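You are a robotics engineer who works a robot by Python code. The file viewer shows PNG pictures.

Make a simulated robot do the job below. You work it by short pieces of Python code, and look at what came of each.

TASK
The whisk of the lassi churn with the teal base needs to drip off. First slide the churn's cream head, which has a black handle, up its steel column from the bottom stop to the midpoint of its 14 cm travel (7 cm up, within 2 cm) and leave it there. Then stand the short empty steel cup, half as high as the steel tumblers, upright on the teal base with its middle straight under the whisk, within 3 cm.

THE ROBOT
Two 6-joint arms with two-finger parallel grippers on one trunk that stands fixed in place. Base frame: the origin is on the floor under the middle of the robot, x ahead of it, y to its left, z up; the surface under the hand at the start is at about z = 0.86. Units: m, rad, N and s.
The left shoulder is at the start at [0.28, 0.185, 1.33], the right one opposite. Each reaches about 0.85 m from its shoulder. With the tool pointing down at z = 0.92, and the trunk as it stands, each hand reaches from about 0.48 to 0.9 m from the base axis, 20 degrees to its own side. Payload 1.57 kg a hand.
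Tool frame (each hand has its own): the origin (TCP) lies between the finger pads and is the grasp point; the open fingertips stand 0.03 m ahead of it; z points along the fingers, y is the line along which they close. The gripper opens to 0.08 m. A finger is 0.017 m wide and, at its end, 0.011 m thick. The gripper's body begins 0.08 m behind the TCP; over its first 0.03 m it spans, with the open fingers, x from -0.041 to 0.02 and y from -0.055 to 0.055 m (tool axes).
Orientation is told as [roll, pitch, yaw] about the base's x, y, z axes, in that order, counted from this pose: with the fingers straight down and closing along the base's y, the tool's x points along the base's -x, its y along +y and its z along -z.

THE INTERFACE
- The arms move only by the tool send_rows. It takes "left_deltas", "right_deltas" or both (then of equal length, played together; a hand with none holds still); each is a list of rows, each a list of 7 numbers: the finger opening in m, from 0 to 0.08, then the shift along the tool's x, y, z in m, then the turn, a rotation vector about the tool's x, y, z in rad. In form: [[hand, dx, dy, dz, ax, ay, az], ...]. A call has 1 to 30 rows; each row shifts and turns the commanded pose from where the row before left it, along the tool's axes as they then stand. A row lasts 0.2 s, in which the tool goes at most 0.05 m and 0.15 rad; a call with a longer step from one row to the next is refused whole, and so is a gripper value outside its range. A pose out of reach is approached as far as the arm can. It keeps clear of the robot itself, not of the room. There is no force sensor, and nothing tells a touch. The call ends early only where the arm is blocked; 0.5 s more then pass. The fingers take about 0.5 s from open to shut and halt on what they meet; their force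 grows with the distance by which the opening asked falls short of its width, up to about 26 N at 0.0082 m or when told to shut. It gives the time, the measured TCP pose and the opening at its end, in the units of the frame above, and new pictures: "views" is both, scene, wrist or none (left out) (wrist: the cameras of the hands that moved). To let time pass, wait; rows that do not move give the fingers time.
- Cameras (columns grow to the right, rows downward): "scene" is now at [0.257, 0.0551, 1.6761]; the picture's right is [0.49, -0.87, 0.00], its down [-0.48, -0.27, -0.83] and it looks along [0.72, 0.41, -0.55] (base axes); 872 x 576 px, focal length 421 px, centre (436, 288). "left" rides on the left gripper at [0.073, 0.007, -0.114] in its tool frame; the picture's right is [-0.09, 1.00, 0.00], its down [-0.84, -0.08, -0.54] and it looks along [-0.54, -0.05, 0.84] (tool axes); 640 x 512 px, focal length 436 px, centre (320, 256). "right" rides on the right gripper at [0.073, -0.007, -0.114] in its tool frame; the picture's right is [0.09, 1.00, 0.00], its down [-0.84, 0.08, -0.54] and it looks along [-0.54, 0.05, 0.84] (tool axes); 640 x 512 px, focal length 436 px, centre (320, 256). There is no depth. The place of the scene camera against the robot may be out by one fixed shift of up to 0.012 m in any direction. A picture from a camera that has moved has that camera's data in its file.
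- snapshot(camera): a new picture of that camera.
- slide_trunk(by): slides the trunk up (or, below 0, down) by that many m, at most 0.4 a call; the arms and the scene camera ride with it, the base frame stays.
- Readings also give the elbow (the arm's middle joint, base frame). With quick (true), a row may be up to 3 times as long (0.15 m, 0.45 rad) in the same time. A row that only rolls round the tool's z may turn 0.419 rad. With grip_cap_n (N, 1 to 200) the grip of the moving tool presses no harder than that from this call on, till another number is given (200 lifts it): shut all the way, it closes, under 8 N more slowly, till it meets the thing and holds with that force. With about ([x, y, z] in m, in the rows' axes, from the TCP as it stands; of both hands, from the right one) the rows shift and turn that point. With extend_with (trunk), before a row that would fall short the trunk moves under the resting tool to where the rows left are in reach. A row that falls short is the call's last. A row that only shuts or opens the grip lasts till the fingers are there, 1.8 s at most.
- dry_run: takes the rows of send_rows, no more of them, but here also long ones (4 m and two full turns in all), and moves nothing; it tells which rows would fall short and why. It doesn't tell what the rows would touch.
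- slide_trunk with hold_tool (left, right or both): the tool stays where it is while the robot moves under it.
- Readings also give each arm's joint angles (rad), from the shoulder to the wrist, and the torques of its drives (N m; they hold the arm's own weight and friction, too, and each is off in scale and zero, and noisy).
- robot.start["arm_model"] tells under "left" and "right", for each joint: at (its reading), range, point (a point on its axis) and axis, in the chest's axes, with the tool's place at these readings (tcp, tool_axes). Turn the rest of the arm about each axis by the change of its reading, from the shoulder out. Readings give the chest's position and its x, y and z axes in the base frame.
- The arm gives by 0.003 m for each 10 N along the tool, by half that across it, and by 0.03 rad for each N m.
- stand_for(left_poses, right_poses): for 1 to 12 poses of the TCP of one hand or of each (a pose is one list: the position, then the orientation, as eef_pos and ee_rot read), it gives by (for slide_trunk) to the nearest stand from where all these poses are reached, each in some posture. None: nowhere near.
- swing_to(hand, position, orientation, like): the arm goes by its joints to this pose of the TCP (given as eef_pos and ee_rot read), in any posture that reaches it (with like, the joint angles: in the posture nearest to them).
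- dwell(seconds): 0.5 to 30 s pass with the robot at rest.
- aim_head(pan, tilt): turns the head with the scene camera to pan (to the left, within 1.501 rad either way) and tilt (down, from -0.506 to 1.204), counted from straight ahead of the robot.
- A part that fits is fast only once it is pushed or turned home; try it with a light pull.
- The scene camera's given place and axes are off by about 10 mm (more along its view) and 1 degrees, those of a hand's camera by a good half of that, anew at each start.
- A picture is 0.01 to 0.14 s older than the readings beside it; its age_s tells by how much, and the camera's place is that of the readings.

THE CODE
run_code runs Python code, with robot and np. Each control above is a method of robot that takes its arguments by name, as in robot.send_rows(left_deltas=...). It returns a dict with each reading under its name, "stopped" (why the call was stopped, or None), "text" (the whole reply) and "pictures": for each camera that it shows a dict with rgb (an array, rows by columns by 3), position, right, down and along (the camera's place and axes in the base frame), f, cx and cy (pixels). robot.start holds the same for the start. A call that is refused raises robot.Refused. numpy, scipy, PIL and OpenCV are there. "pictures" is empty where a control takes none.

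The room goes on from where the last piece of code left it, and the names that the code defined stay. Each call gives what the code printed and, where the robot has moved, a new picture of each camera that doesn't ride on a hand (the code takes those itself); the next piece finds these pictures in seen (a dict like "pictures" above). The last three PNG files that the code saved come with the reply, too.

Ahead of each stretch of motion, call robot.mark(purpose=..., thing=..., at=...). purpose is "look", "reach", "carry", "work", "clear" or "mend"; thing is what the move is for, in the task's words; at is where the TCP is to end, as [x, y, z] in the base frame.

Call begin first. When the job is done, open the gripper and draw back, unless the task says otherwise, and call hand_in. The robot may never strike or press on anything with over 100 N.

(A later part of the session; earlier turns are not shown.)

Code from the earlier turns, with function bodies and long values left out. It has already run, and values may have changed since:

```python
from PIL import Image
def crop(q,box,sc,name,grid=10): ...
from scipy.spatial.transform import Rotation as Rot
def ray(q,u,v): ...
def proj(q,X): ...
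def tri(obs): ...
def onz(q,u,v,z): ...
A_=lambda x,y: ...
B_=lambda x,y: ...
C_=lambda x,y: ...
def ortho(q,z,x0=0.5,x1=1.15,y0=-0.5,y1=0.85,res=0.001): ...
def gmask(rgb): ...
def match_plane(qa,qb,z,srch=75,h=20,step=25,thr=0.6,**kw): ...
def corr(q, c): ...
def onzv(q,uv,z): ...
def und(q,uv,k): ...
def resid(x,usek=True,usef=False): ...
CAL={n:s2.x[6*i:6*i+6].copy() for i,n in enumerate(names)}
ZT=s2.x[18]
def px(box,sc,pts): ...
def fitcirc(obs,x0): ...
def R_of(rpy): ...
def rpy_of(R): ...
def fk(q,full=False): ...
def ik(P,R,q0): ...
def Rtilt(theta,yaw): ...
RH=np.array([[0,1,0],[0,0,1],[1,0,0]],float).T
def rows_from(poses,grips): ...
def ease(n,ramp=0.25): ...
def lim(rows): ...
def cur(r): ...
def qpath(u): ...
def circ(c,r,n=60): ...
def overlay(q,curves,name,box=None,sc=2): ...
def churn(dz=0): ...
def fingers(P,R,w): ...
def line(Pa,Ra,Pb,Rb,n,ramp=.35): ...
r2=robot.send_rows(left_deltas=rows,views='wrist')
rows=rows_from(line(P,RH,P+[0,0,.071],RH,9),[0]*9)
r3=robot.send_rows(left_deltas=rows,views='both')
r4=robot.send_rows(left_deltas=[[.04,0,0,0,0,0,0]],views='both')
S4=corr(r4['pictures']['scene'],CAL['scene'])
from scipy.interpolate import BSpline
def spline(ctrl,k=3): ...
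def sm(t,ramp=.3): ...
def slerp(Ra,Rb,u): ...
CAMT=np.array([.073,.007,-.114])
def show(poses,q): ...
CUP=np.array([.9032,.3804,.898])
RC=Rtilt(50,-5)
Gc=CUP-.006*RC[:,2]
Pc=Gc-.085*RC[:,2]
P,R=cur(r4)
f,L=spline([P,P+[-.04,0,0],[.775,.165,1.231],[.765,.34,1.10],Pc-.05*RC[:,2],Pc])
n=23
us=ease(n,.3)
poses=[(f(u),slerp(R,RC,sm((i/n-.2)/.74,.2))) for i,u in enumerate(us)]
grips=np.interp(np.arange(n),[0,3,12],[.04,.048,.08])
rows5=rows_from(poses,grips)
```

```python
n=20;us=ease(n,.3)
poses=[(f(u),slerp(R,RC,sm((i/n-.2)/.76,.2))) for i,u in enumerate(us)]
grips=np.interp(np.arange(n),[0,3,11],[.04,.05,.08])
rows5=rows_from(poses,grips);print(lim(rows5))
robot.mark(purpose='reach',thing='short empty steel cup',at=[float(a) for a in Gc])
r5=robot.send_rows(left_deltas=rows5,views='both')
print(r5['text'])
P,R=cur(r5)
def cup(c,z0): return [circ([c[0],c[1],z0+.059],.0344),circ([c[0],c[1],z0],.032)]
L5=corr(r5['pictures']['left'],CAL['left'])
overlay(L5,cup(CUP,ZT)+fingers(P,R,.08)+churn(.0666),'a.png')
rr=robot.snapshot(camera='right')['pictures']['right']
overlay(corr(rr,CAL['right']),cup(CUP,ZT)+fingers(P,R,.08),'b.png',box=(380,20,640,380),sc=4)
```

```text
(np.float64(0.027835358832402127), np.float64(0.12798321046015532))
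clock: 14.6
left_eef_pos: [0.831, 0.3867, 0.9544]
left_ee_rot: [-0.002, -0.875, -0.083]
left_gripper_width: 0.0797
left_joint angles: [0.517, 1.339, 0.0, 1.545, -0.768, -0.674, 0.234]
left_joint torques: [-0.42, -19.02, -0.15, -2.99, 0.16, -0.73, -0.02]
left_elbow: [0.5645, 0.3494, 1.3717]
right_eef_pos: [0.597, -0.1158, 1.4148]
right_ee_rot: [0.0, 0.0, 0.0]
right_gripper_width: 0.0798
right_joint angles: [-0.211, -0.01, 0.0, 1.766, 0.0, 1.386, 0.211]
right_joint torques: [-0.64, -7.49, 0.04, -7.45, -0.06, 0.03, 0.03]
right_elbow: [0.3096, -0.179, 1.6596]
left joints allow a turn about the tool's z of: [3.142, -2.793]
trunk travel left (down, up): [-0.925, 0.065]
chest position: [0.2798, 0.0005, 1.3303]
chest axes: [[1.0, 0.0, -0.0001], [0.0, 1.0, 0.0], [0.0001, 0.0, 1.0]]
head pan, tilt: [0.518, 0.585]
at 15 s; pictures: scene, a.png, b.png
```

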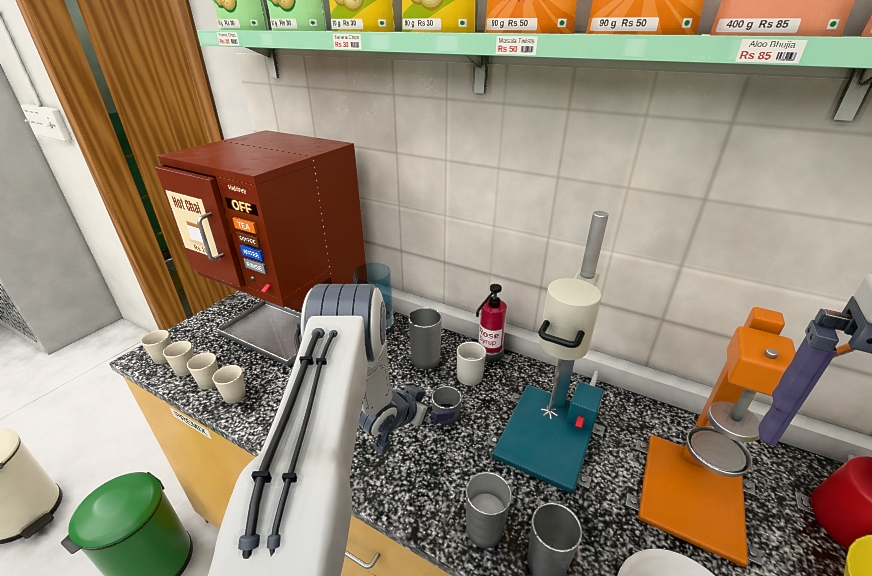

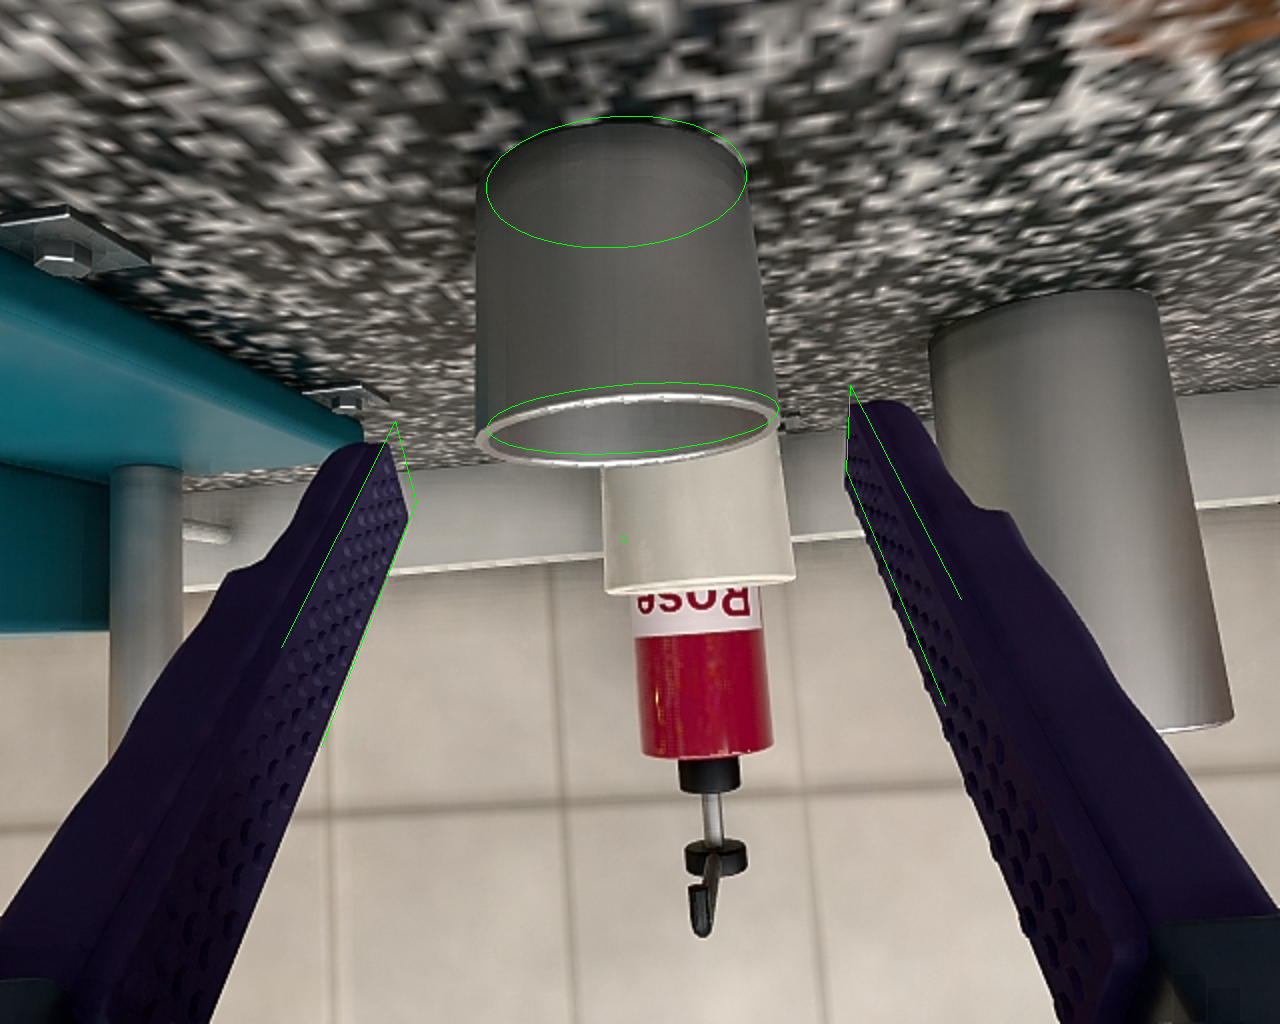

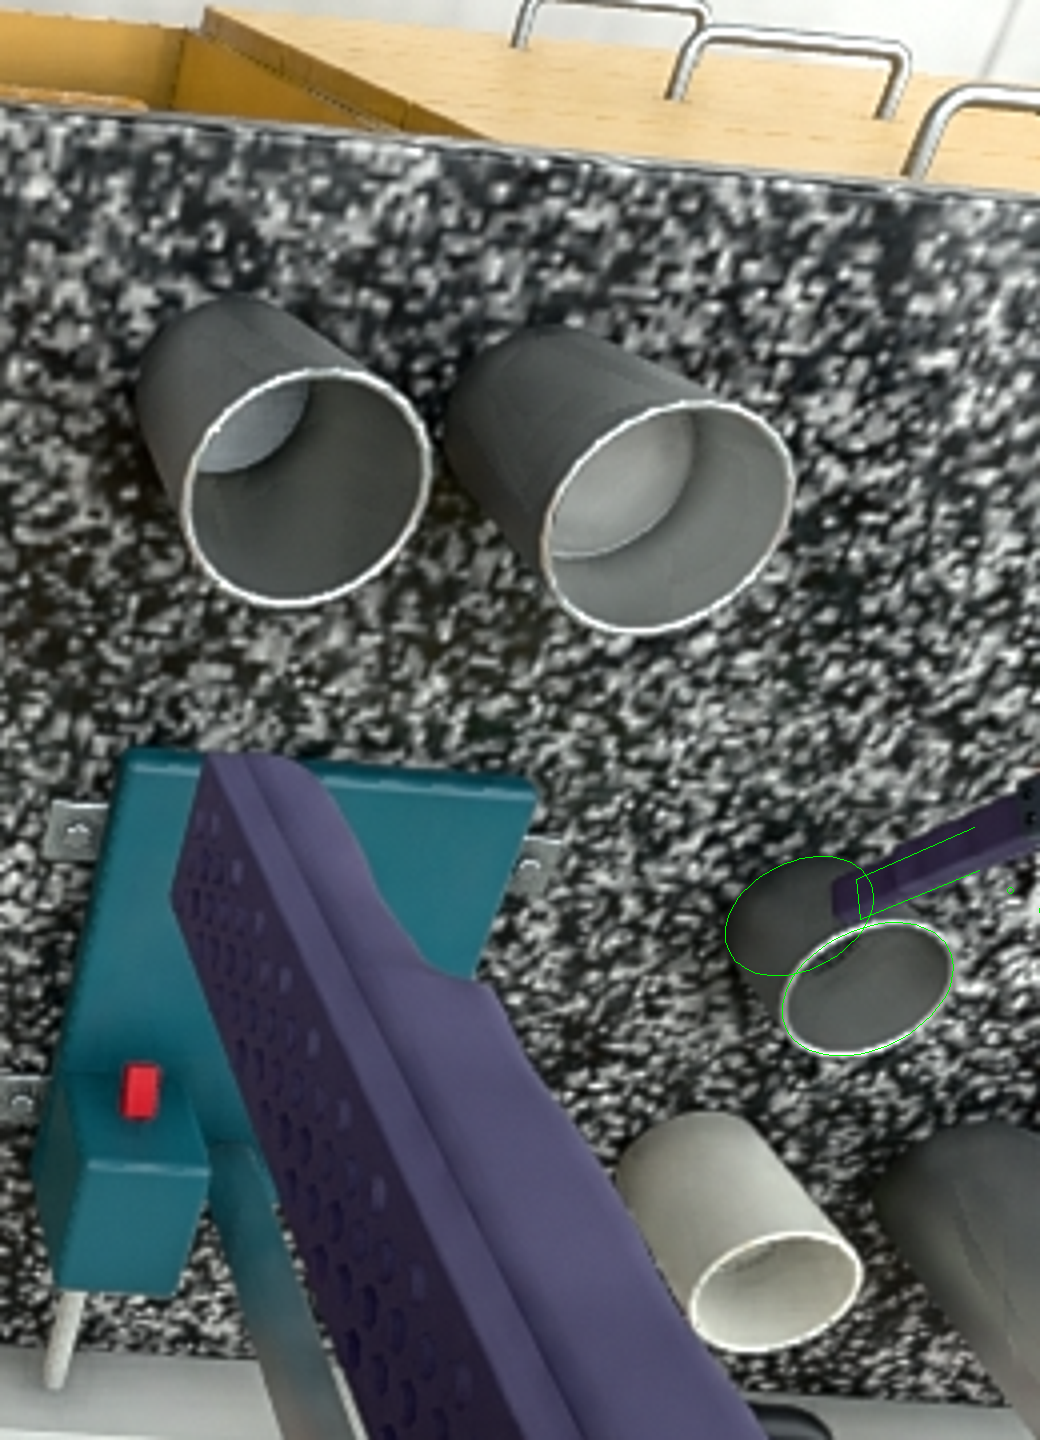

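```python
P,R=cur(r5)
dl=R.T@(Gc-P);print(dl)
dl[1]=-0.0004
rows=rows_from(line(P,R,P+R@dl,R,7),[.08]*7)
r6=robot.send_rows(left_deltas=rows+[[.08,0,0,0,0,0,0],[0,0,0,0,0,0,0]],grip_cap_n=18,views='both')
print(r6['text'])
P,R=cur(r6)
L6=corr(r6['pictures']['left'],CAL['left'])
overlay(L6,cup(CUP,ZT)+fingers(P,R,r6['left_gripper_width']),'a.png')
S6=corr(r6['pictures']['scene'],CAL['scene'])
overlay(S6,cup(CUP,ZT)+[P+R@CAMT],'b.png',box=(350,340,500,470),sc=7)
```

```text
[-0.003 -0.     0.086]
clock: 17.2
left_eef_pos: [0.9006, 0.3801, 0.9021]
left_ee_rot: [-0.001, -0.875, -0.085]
left_gripper_width: 0.0687
left_joint angles: [0.436, 1.59, 0.0, 1.068, -0.918, -0.503, 0.501]
left_joint torques: [0.17, -20.35, -0.01, -3.79, 0.14, -0.62, -0.01]
left_elbow: [0.5784, 0.3261, 1.2866]
right_eef_pos: [0.5969, -0.1158, 1.4148]
right_ee_rot: [0.0, 0.0, 0.0]
right_gripper_width: 0.0798
right_joint angles: [-0.211, -0.01, 0.0, 1.766, 0.0, 1.386, 0.211]
right_joint torques: [-0.56, -7.72, 0.01, -7.32, -0.05, -0.01, 0.02]
right_elbow: [0.3096, -0.179, 1.6596]
left joints allow a turn about the tool's z of: [3.491, -2.443]
trunk travel left (down, up): [-0.925, 0.065]
chest position: [0.2797, 0.0004, 1.3303]
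chest axes: [[1.0, 0.0, -0.0001], [0.0, 1.0, 0.0], [0.0001, 0.0, 1.0]]
head pan, tilt: [0.518, 0.585]
at 17 s; pictures: scene, a.png, b.png
```

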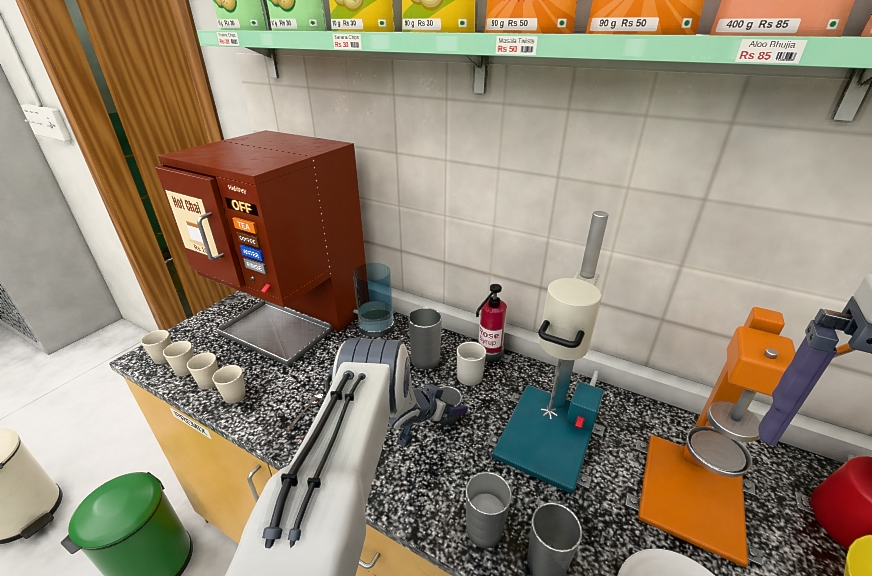

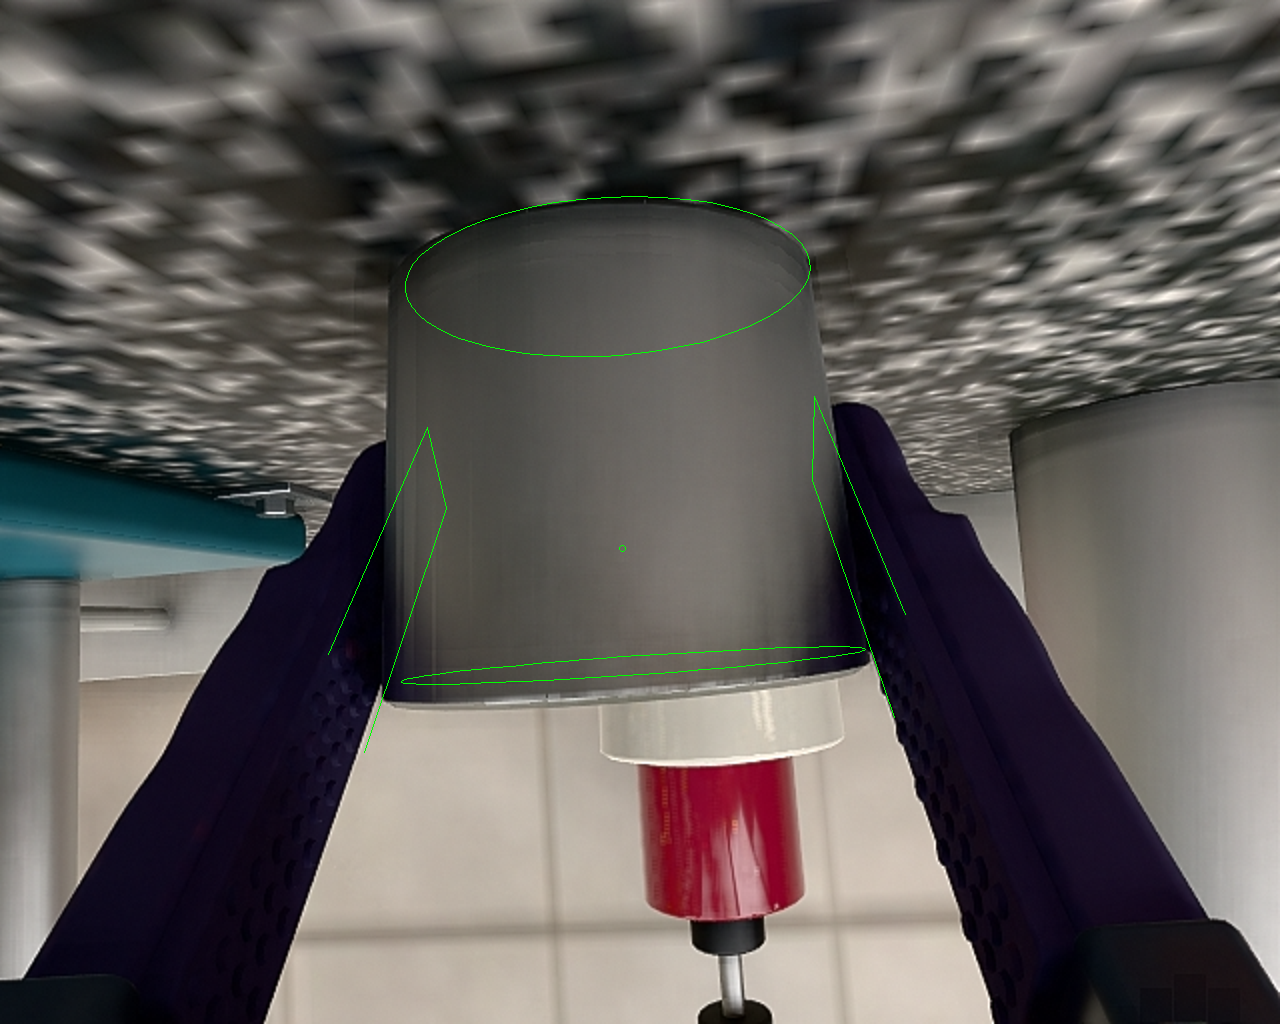

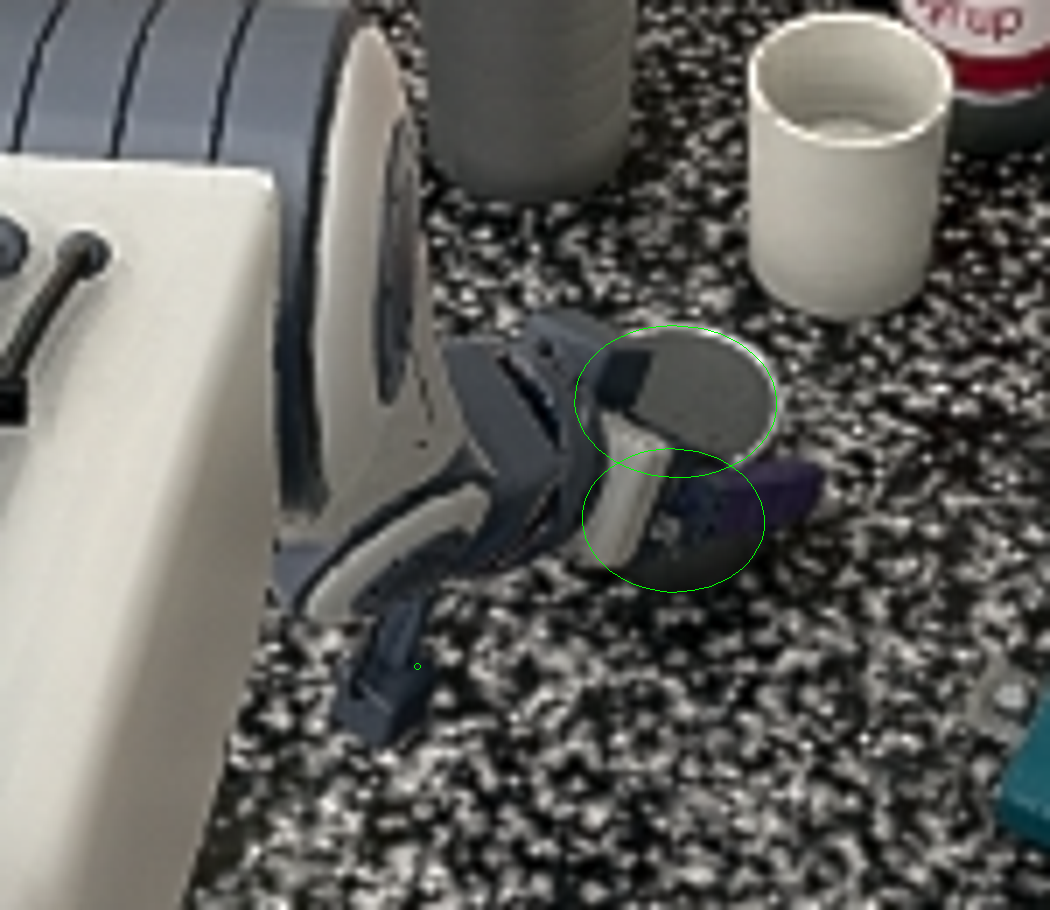

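```python
def rect(z): return np.array([[.845,.2325,z],[1.077,.2325,z],[1.077,.058,z]])
def seg(a,b,n=30): return np.linspace(a,b,n)
cv=[seg([.93,.2325,z],[1.077,.2325,z]) for z in (ZT,ZT+.017)]+[seg([1.077,.2325,ZT+.017],[1.077,.12,ZT+.017])]
overlay(L6,cv,'a.png',box=(0,200,200,330),sc=6)
overlay(L5,cv,'b.png',box=(0,90,220,260),sc=6)
# base thickness from the side face in the low view: top and bottom of the rear left corner
for nm,q in (('L6',L6),('L5',L5)): print(nm,proj(q,np.array([[1.077,.2325,ZT],[1.077,.2325,ZT+.017]])))
```

```text
L6 [[150.079 253.463]
 [150.474 275.814]]
L5 [[180.1   206.185]
 [180.603 224.133]]
at 17 s; pictures: a.png, b.png
```

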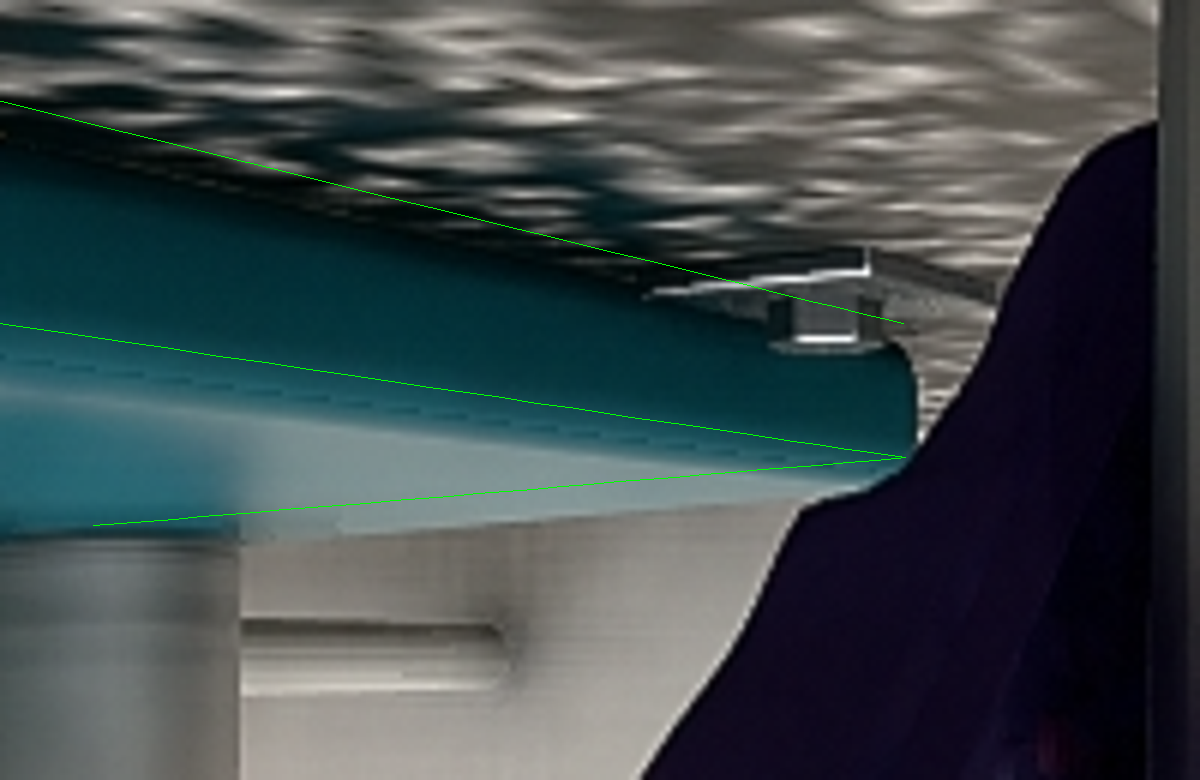

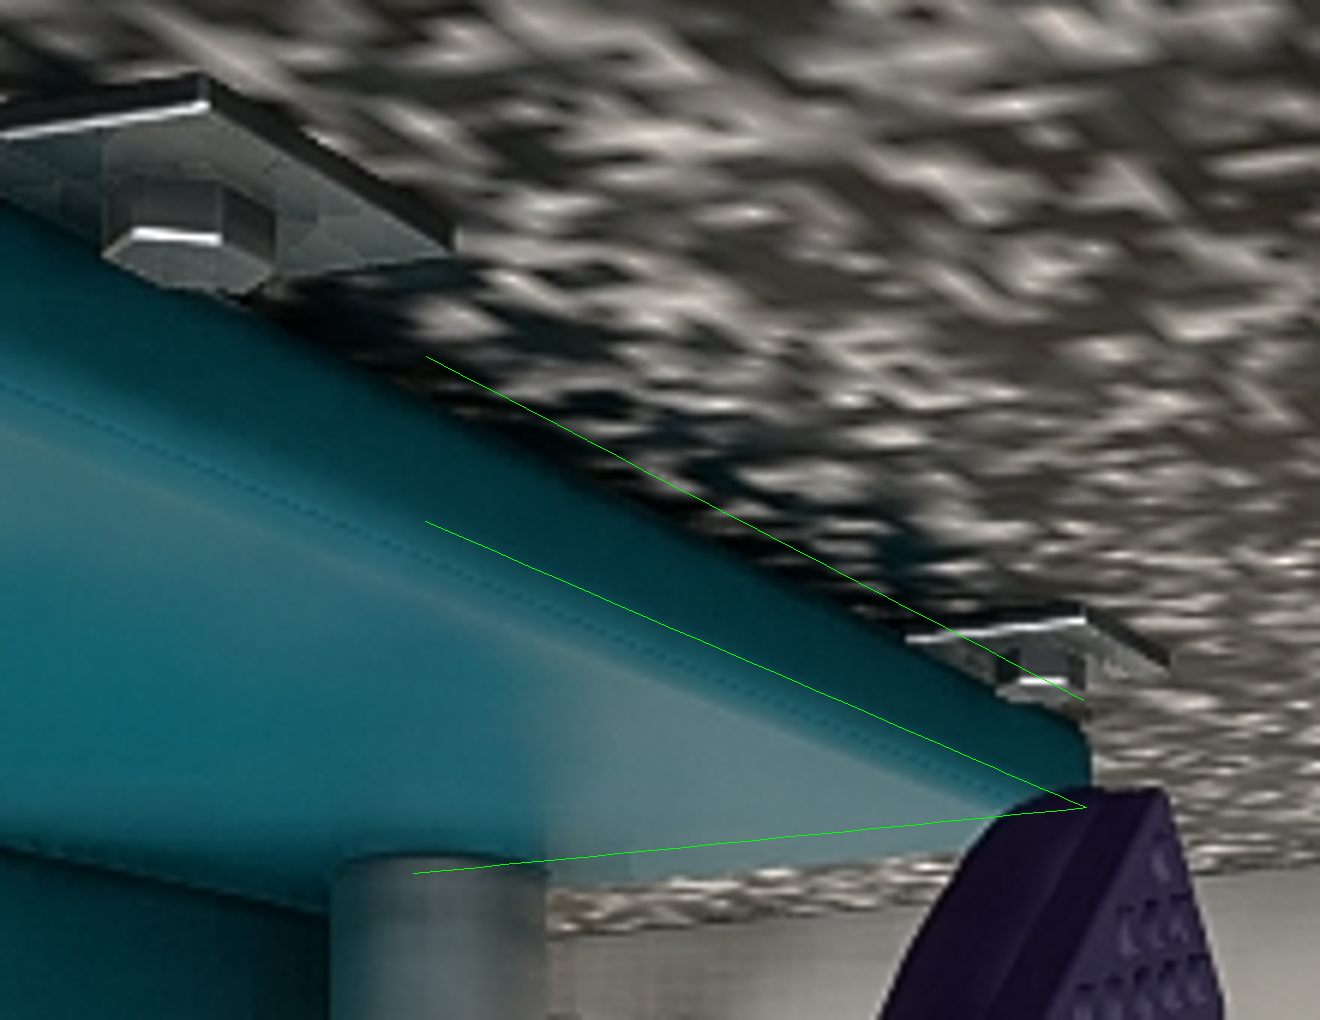

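```python
P,R=cur(r6)
C0=np.array([CUP[0],CUP[1]-.0005,P[2]]);ct=R.T@(C0-P)
W=np.array([.9226,.1452])
Rp=Rot.from_euler('z',np.radians(-30)).as_matrix()@R
Cend=np.array([W[0],W[1],P[2]+.0192])
z=P[2]
f,L=spline([C0,C0+[0,0,.022],C0+[.001,-.025,.037],[.908,.28,z+.037],[.916,.18,z+.034],[W[0],W[1]+.002,z+.034],Cend+[0,0,.008],Cend]);print(L)
n=20;us=ease(n,.4)
poses=[]
for i,u in enumerate(us):
    Ri=slerp(R,Rp,sm((i/n-.15)/.65));poses.append((f(u)-Ri@ct,Ri))
rows7=rows_from(poses,[0]*n);print(lim(rows7))
print(np.array([f(u)-[0,0,z] for u in us]))
show(poses[::4],np.array(r6['left_joint angles']))
print(robot.dry_run(left_deltas=rows7)['text'])
```

```text
0.2649131369382123
(np.float64(0.018557997536650658), np.float64(0.05150674232379718))
[[0.903 0.38  0.   ]
 [0.903 0.38  0.002]
 [0.903 0.379 0.007]
 [0.903 0.377 0.016]
 [0.904 0.37  0.025]
 [0.904 0.357 0.031]
 [0.905 0.341 0.035]
 [0.906 0.323 0.036]
 [0.907 0.305 0.037]
 [0.908 0.286 0.037]
 [0.909 0.267 0.036]
 [0.911 0.249 0.036]
 [0.912 0.23  0.035]
 [0.914 0.212 0.035]
 [0.915 0.194 0.035]
 [0.917 0.178 0.034]
 [0.92  0.163 0.034]
 [0.922 0.152 0.032]
 [0.923 0.146 0.026]
 [0.923 0.145 0.021]
 [0.923 0.145 0.019]]
[0.901 0.38  0.902] tip [0.924 0.378 0.883] cam [0.767 0.399 0.919] [ 0.436  1.593  0.     1.062 -0.927 -0.499  0.51 ] 0.0
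[0.901 0.37  0.927] tip [0.924 0.368 0.908] cam [0.768 0.39  0.944] [ 0.42   1.506  0.     1.17  -0.887 -0.511  0.471] 0.0
[0.904 0.305 0.939] tip [0.927 0.299 0.92 ] cam [0.777 0.348 0.956] [ 0.347  1.46   0.     1.238 -0.993 -0.56   0.488] 0.0
[0.91  0.231 0.938] tip [0.93  0.221 0.918] cam [0.794 0.299 0.955] [ 0.256  1.474  0.     1.202 -1.163 -0.594  0.568] 0.0
[0.917 0.165 0.936] tip [0.936 0.152 0.917] cam [0.811 0.247 0.953] [ 0.156  1.5    0.     1.136 -1.255 -0.594  0.644] 0.0
[0.92  0.147 0.921] tip [0.939 0.133 0.902] cam [0.814 0.229 0.938] [ 0.119  1.547  0.     1.082 -1.224 -0.575  0.645] 0.0
every row is in reach
at 17 s; pictures: scene
```

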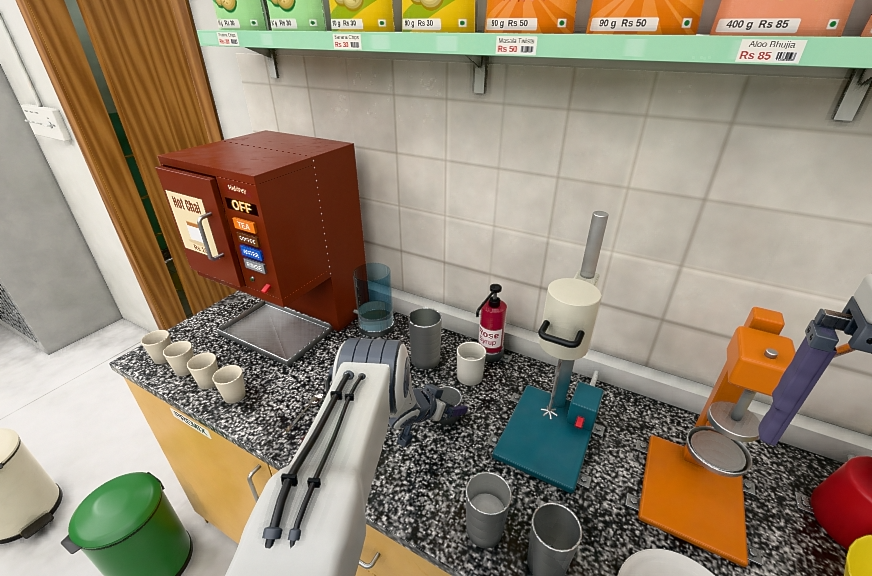

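```python
f,L=spline([C0,C0+[0,0,.021],C0+[.001,-.025,.035],[.908,.28,z+.035],[.916,.18,z+.032],[W[0],W[1]+.002,z+.032],Cend+[0,0,.007],Cend])
n=18;us=ease(n,.4)
poses=[]
for i,u in enumerate(us):
    Ri=slerp(R,Rp,sm((i/n-.15)/.65));poses.append((f(u)-Ri@ct,Ri))
rows7=rows_from(poses,[0]*n)
robot.mark(purpose='carry',thing='short empty steel cup, onto the teal base under the whisk',at=[float(a) for a in poses[-1][0]])
r7=robot.send_rows(left_deltas=rows7,views='both')
print(r7['text'])
P,R=cur(r7)
L7=corr(r7['pictures']['left'],CAL['left'])
overlay(L7,cup(W,ZT+.02)+churn(.0666)[3:],'a.png')
S7=corr(r7['pictures']['scene'],CAL['scene'])
overlay(S7,cup(W,ZT+.02)+churn(.0666),'b.png',box=(450,260,620,530),sc=5)
```

```text
clock: 21.1
left_eef_pos: [0.9203, 0.1448, 0.9231]
left_ee_rot: [-0.004, -0.874, -0.601]
left_gripper_width: 0.0687
left_joint angles: [0.119, 1.541, 0.0, 1.094, -1.216, -0.572, 0.642]
left_joint torques: [-0.11, -20.55, -0.11, -4.23, 0.16, -0.6, 0.05]
left_elbow: [0.6065, 0.2243, 1.3058]
right_eef_pos: [0.597, -0.1158, 1.4148]
right_ee_rot: [0.0, 0.0, 0.0]
right_gripper_width: 0.0798
right_joint angles: [-0.211, -0.01, 0.0, 1.766, 0.0, 1.386, 0.211]
right_joint torques: [-0.59, -7.82, 0.01, -7.35, -0.05, 0.0, 0.03]
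right_elbow: [0.3096, -0.179, 1.6596]
left joints allow a turn about the tool's z of: [3.665, -2.269]
trunk travel left (down, up): [-0.925, 0.065]
chest position: [0.2798, 0.0004, 1.3303]
chest axes: [[1.0, 0.0, -0.0001], [0.0, 1.0, 0.0], [0.0001, 0.0, 1.0]]
head pan, tilt: [0.518, 0.585]
at 21 s; pictures: scene, a.png, b.png
```

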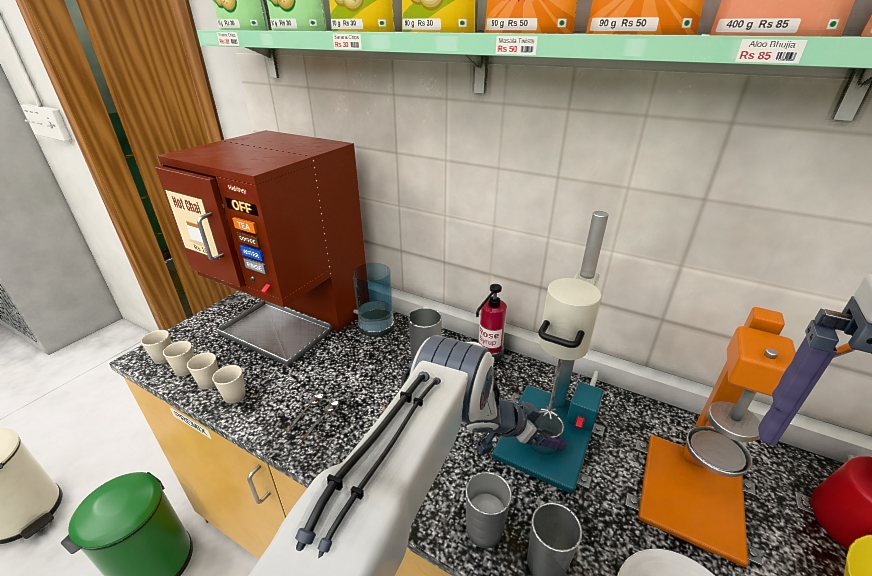

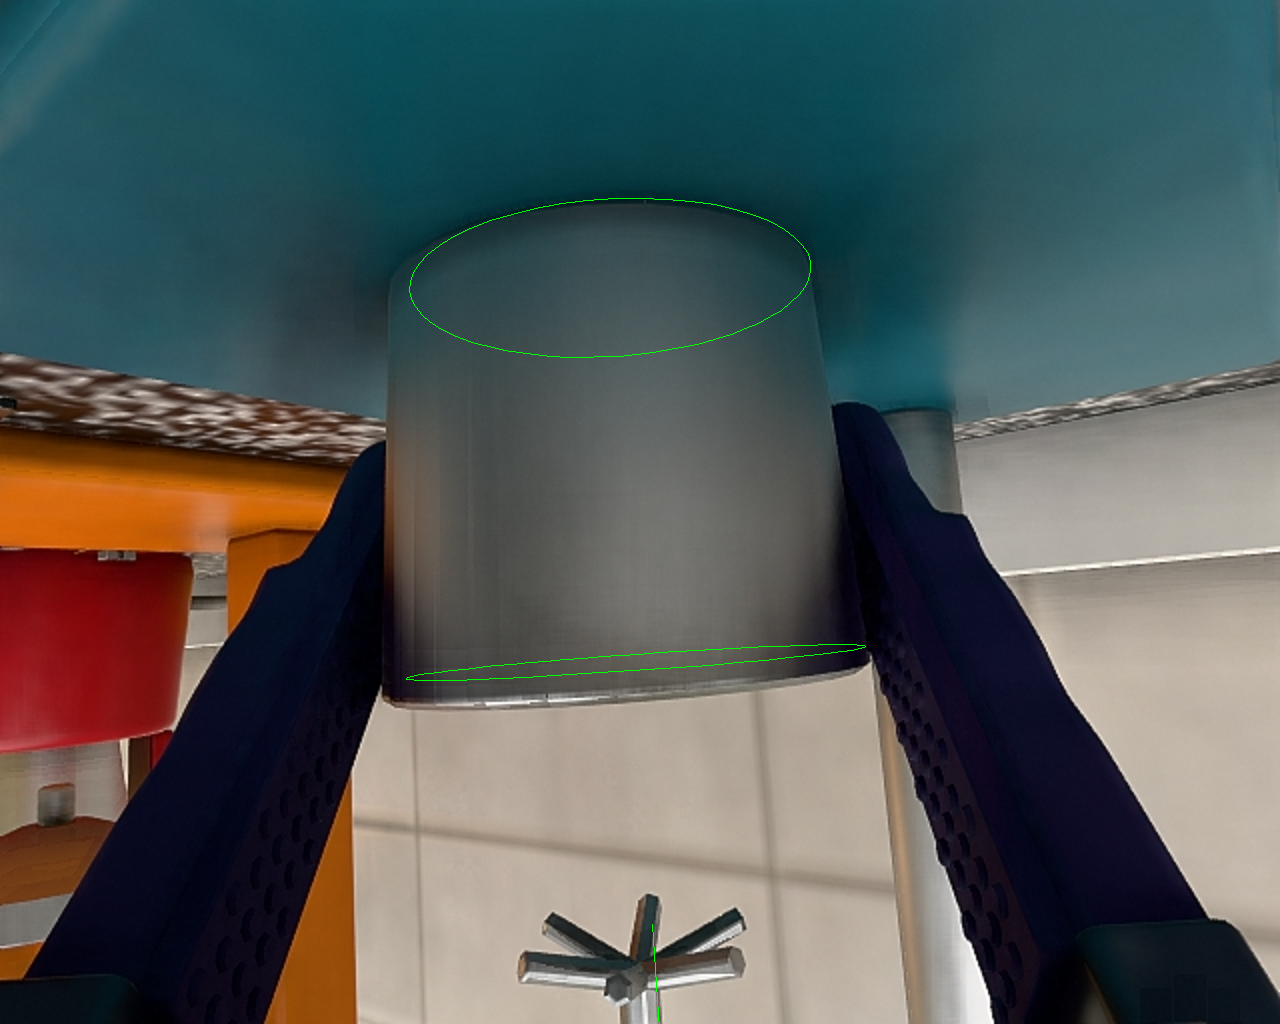

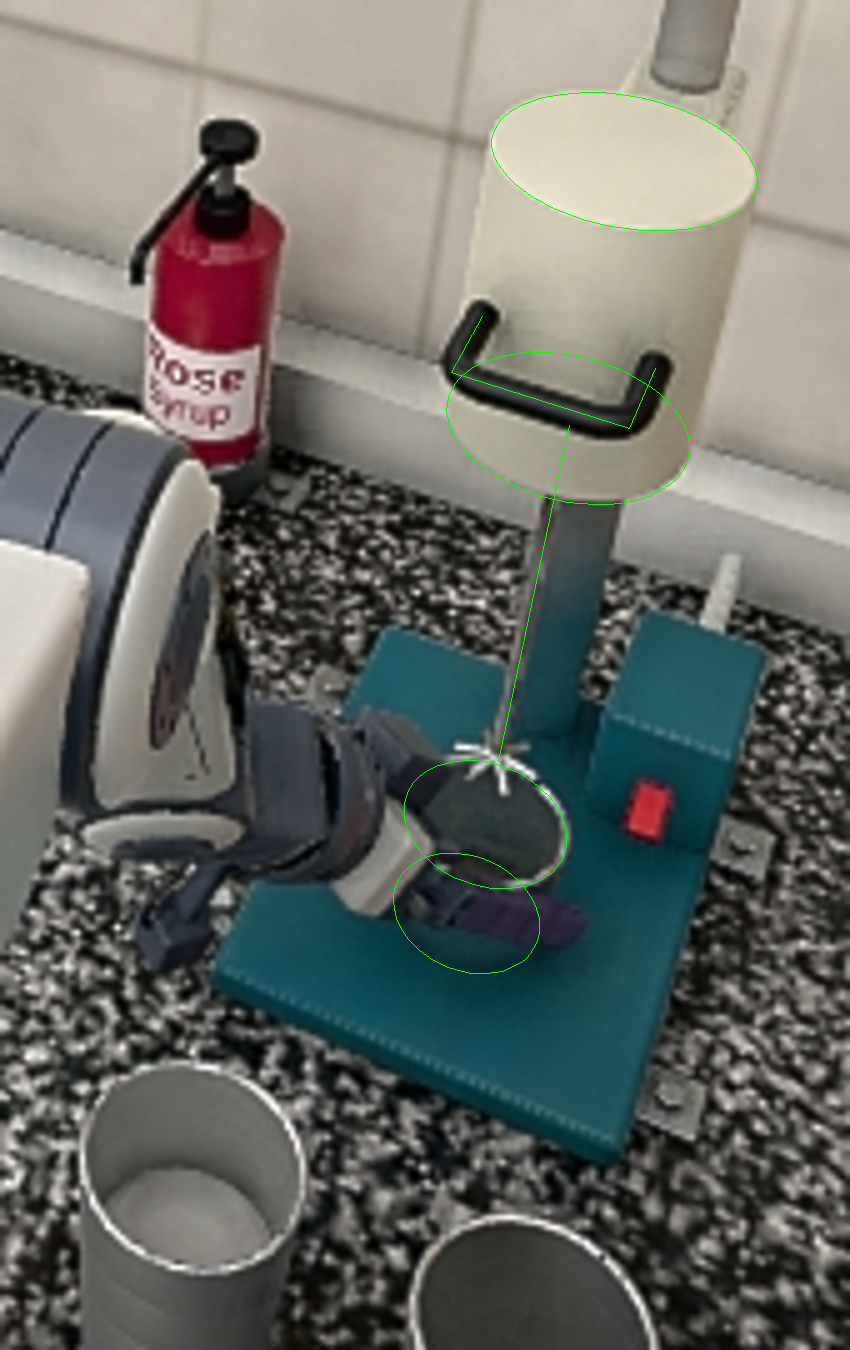

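```python
P,R=cur(r7)
P1=P+[0,0,-.0015]
Pe=P1-.165*R[:,2]+[0,.005,.02]
f,L=spline([P1,P1-.05*R[:,2],P1-.11*R[:,2],Pe])
n=11
back=[(f(u),R) for u in ease(n,.45)]
show(back[::5]+[back[-1]],np.array(r7['left_joint angles']))
rows8=rows_from([(P,R),(P1,R)],[0])+[[.08,0,0,0,0,0,0],[.08,0,0,0,0,0,0]]+rows_from(back,[.08]*n)
d=robot.dry_run(left_deltas=rows8);print(d['text'])
if 'every row is in reach' in d['text']:
    robot.mark(purpose='clear',thing='short empty steel cup',at=[float(a) for a in Pe])
    r8=robot.send_rows(left_deltas=rows8,views='both')
    print(r8['text'])
    L8=corr(r8['pictures']['left'],CAL['left'])
    overlay(L8,cup(W,ZT+.02)+churn(.0666)[3:],'a.png')
    S8=corr(r8['pictures']['scene'],CAL['scene'])
    overlay(S8,cup(W,ZT+.02)+churn(.0666),'b.png',box=(450,260,620,530),sc=5)
```

```text
[0.92  0.145 0.922] tip [0.939 0.132 0.902] cam [0.814 0.227 0.939] [ 0.115  1.544  0.     1.089 -1.211 -0.571  0.64 ] 0.0
[0.872 0.179 0.973] tip [0.891 0.166 0.954] cam [0.766 0.261 0.99 ] [ 0.2    1.314  0.     1.478 -1.104 -0.669  0.414] 0.0
[0.818 0.22  1.045] tip [0.837 0.207 1.025] cam [0.712 0.302 1.062] [ 0.323  1.061  0.     1.801 -1.165 -0.733  0.34 ] 0.0
[0.816 0.222 1.047] tip [0.835 0.209 1.028] cam [0.71  0.304 1.065] [ 0.328  1.052  0.     1.811 -1.171 -0.734  0.341] 0.0
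every row is in reach
clock: 24.5
left_eef_pos: [0.8166, 0.2241, 1.0451]
left_ee_rot: [-0.002, -0.874, -0.601]
left_gripper_width: 0.0799
left_joint angles: [0.333, 1.056, 0.0, 1.806, -1.176, -0.733, 0.342]
left_joint torques: [0.59, -18.64, -0.08, -2.46, 0.07, -0.82, 0.02]
left_elbow: [0.5668, 0.2824, 1.4633]
right_eef_pos: [0.5969, -0.1158, 1.4148]
right_ee_rot: [0.0, 0.0, 0.0]
right_gripper_width: 0.0798
right_joint angles: [-0.211, -0.01, 0.0, 1.766, 0.0, 1.386, 0.211]
right_joint torques: [-0.57, -7.96, 0.12, -7.31, -0.04, -0.02, 0.02]
right_elbow: [0.3096, -0.179, 1.6596]
left joints allow a turn about the tool's z of: [3.316, -2.618]
trunk travel left (down, up): [-0.925, 0.065]
chest position: [0.2797, 0.0004, 1.3303]
chest axes: [[1.0, 0.0, -0.0001], [0.0, 1.0, 0.0], [0.0001, 0.0, 1.0]]
head pan, tilt: [0.518, 0.585]
at 25 s; pictures: scene, a.png, b.png
```

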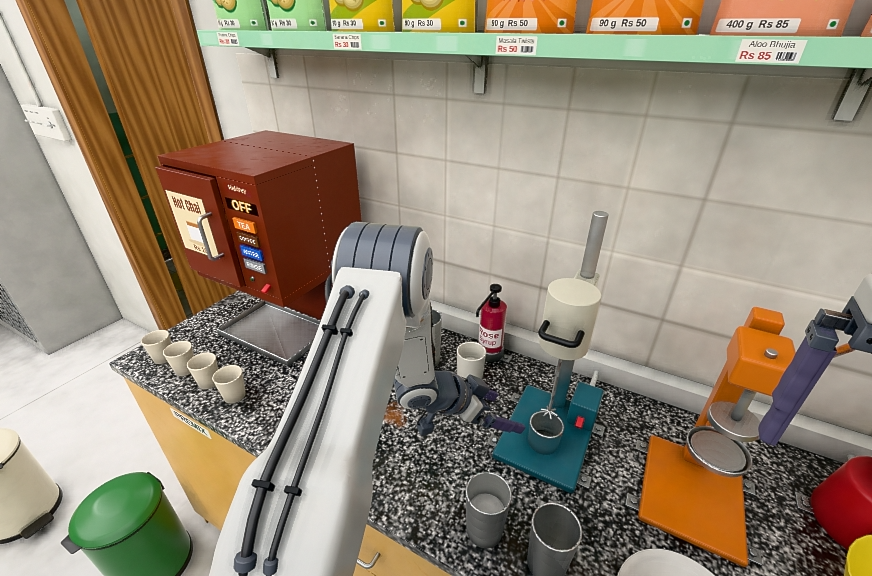

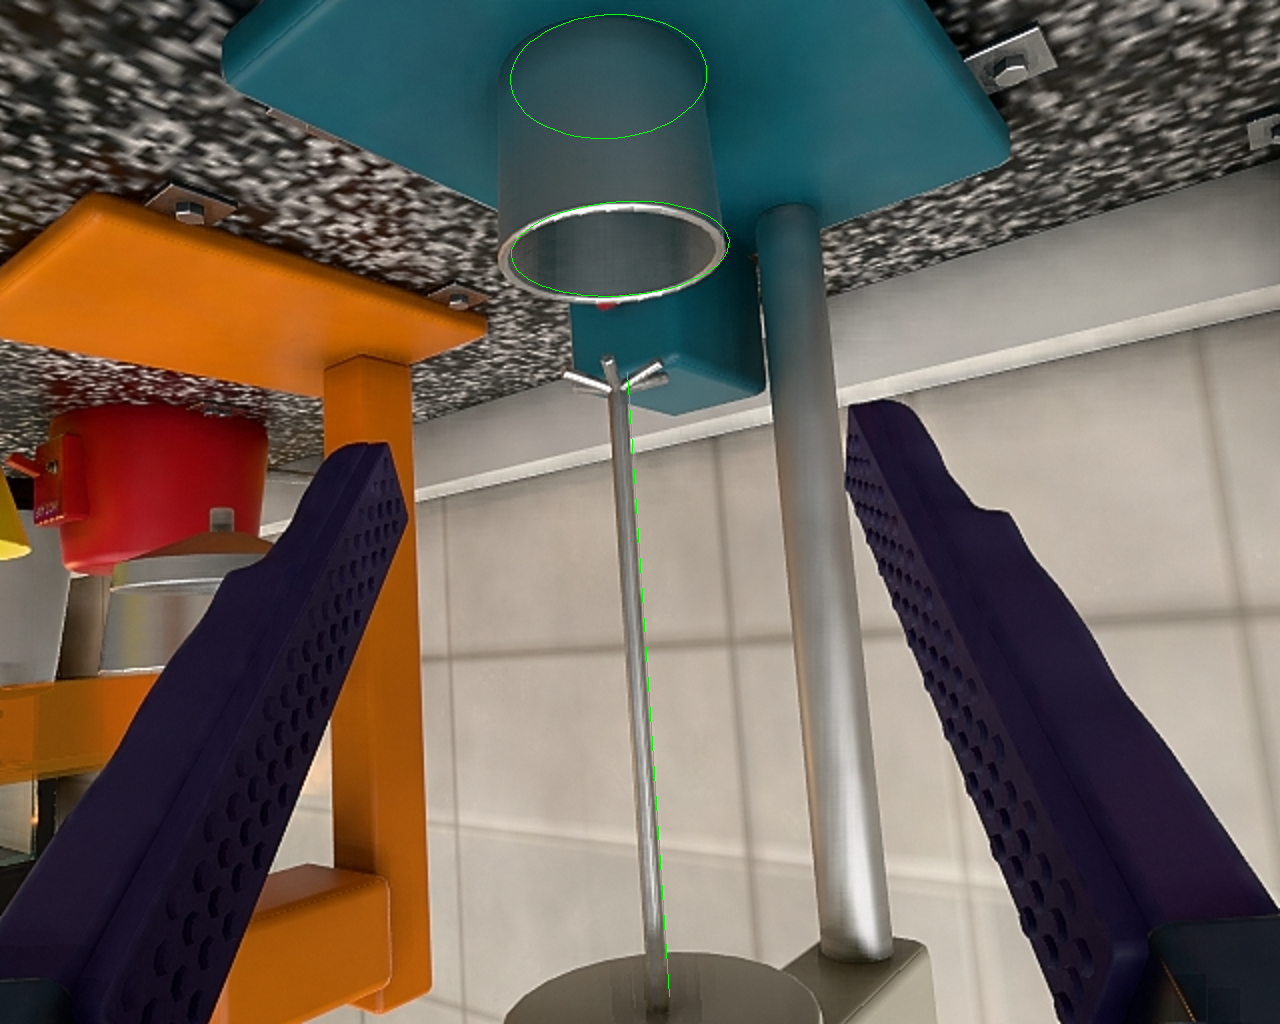

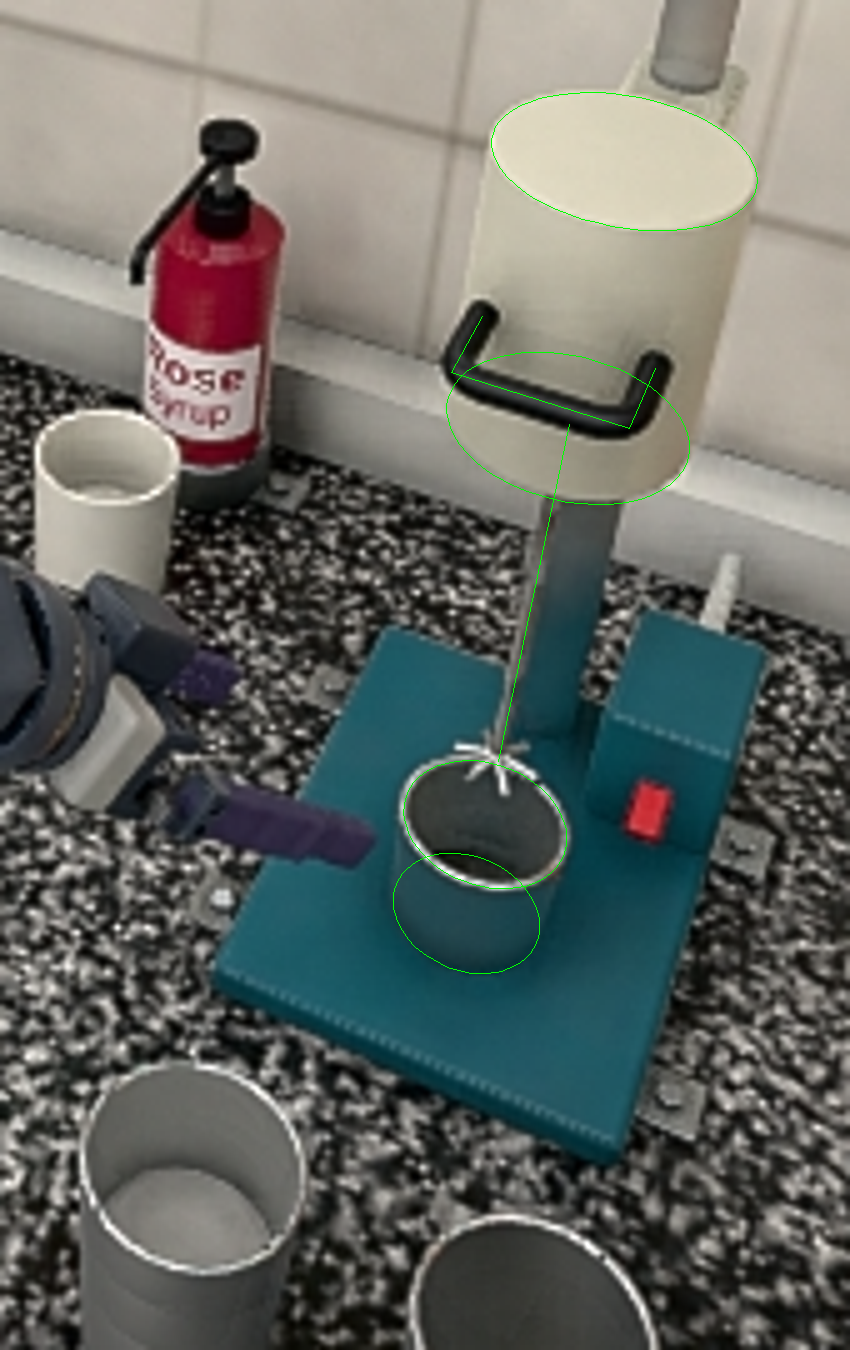

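Request:
hand_in()

```text
Handed in.
```

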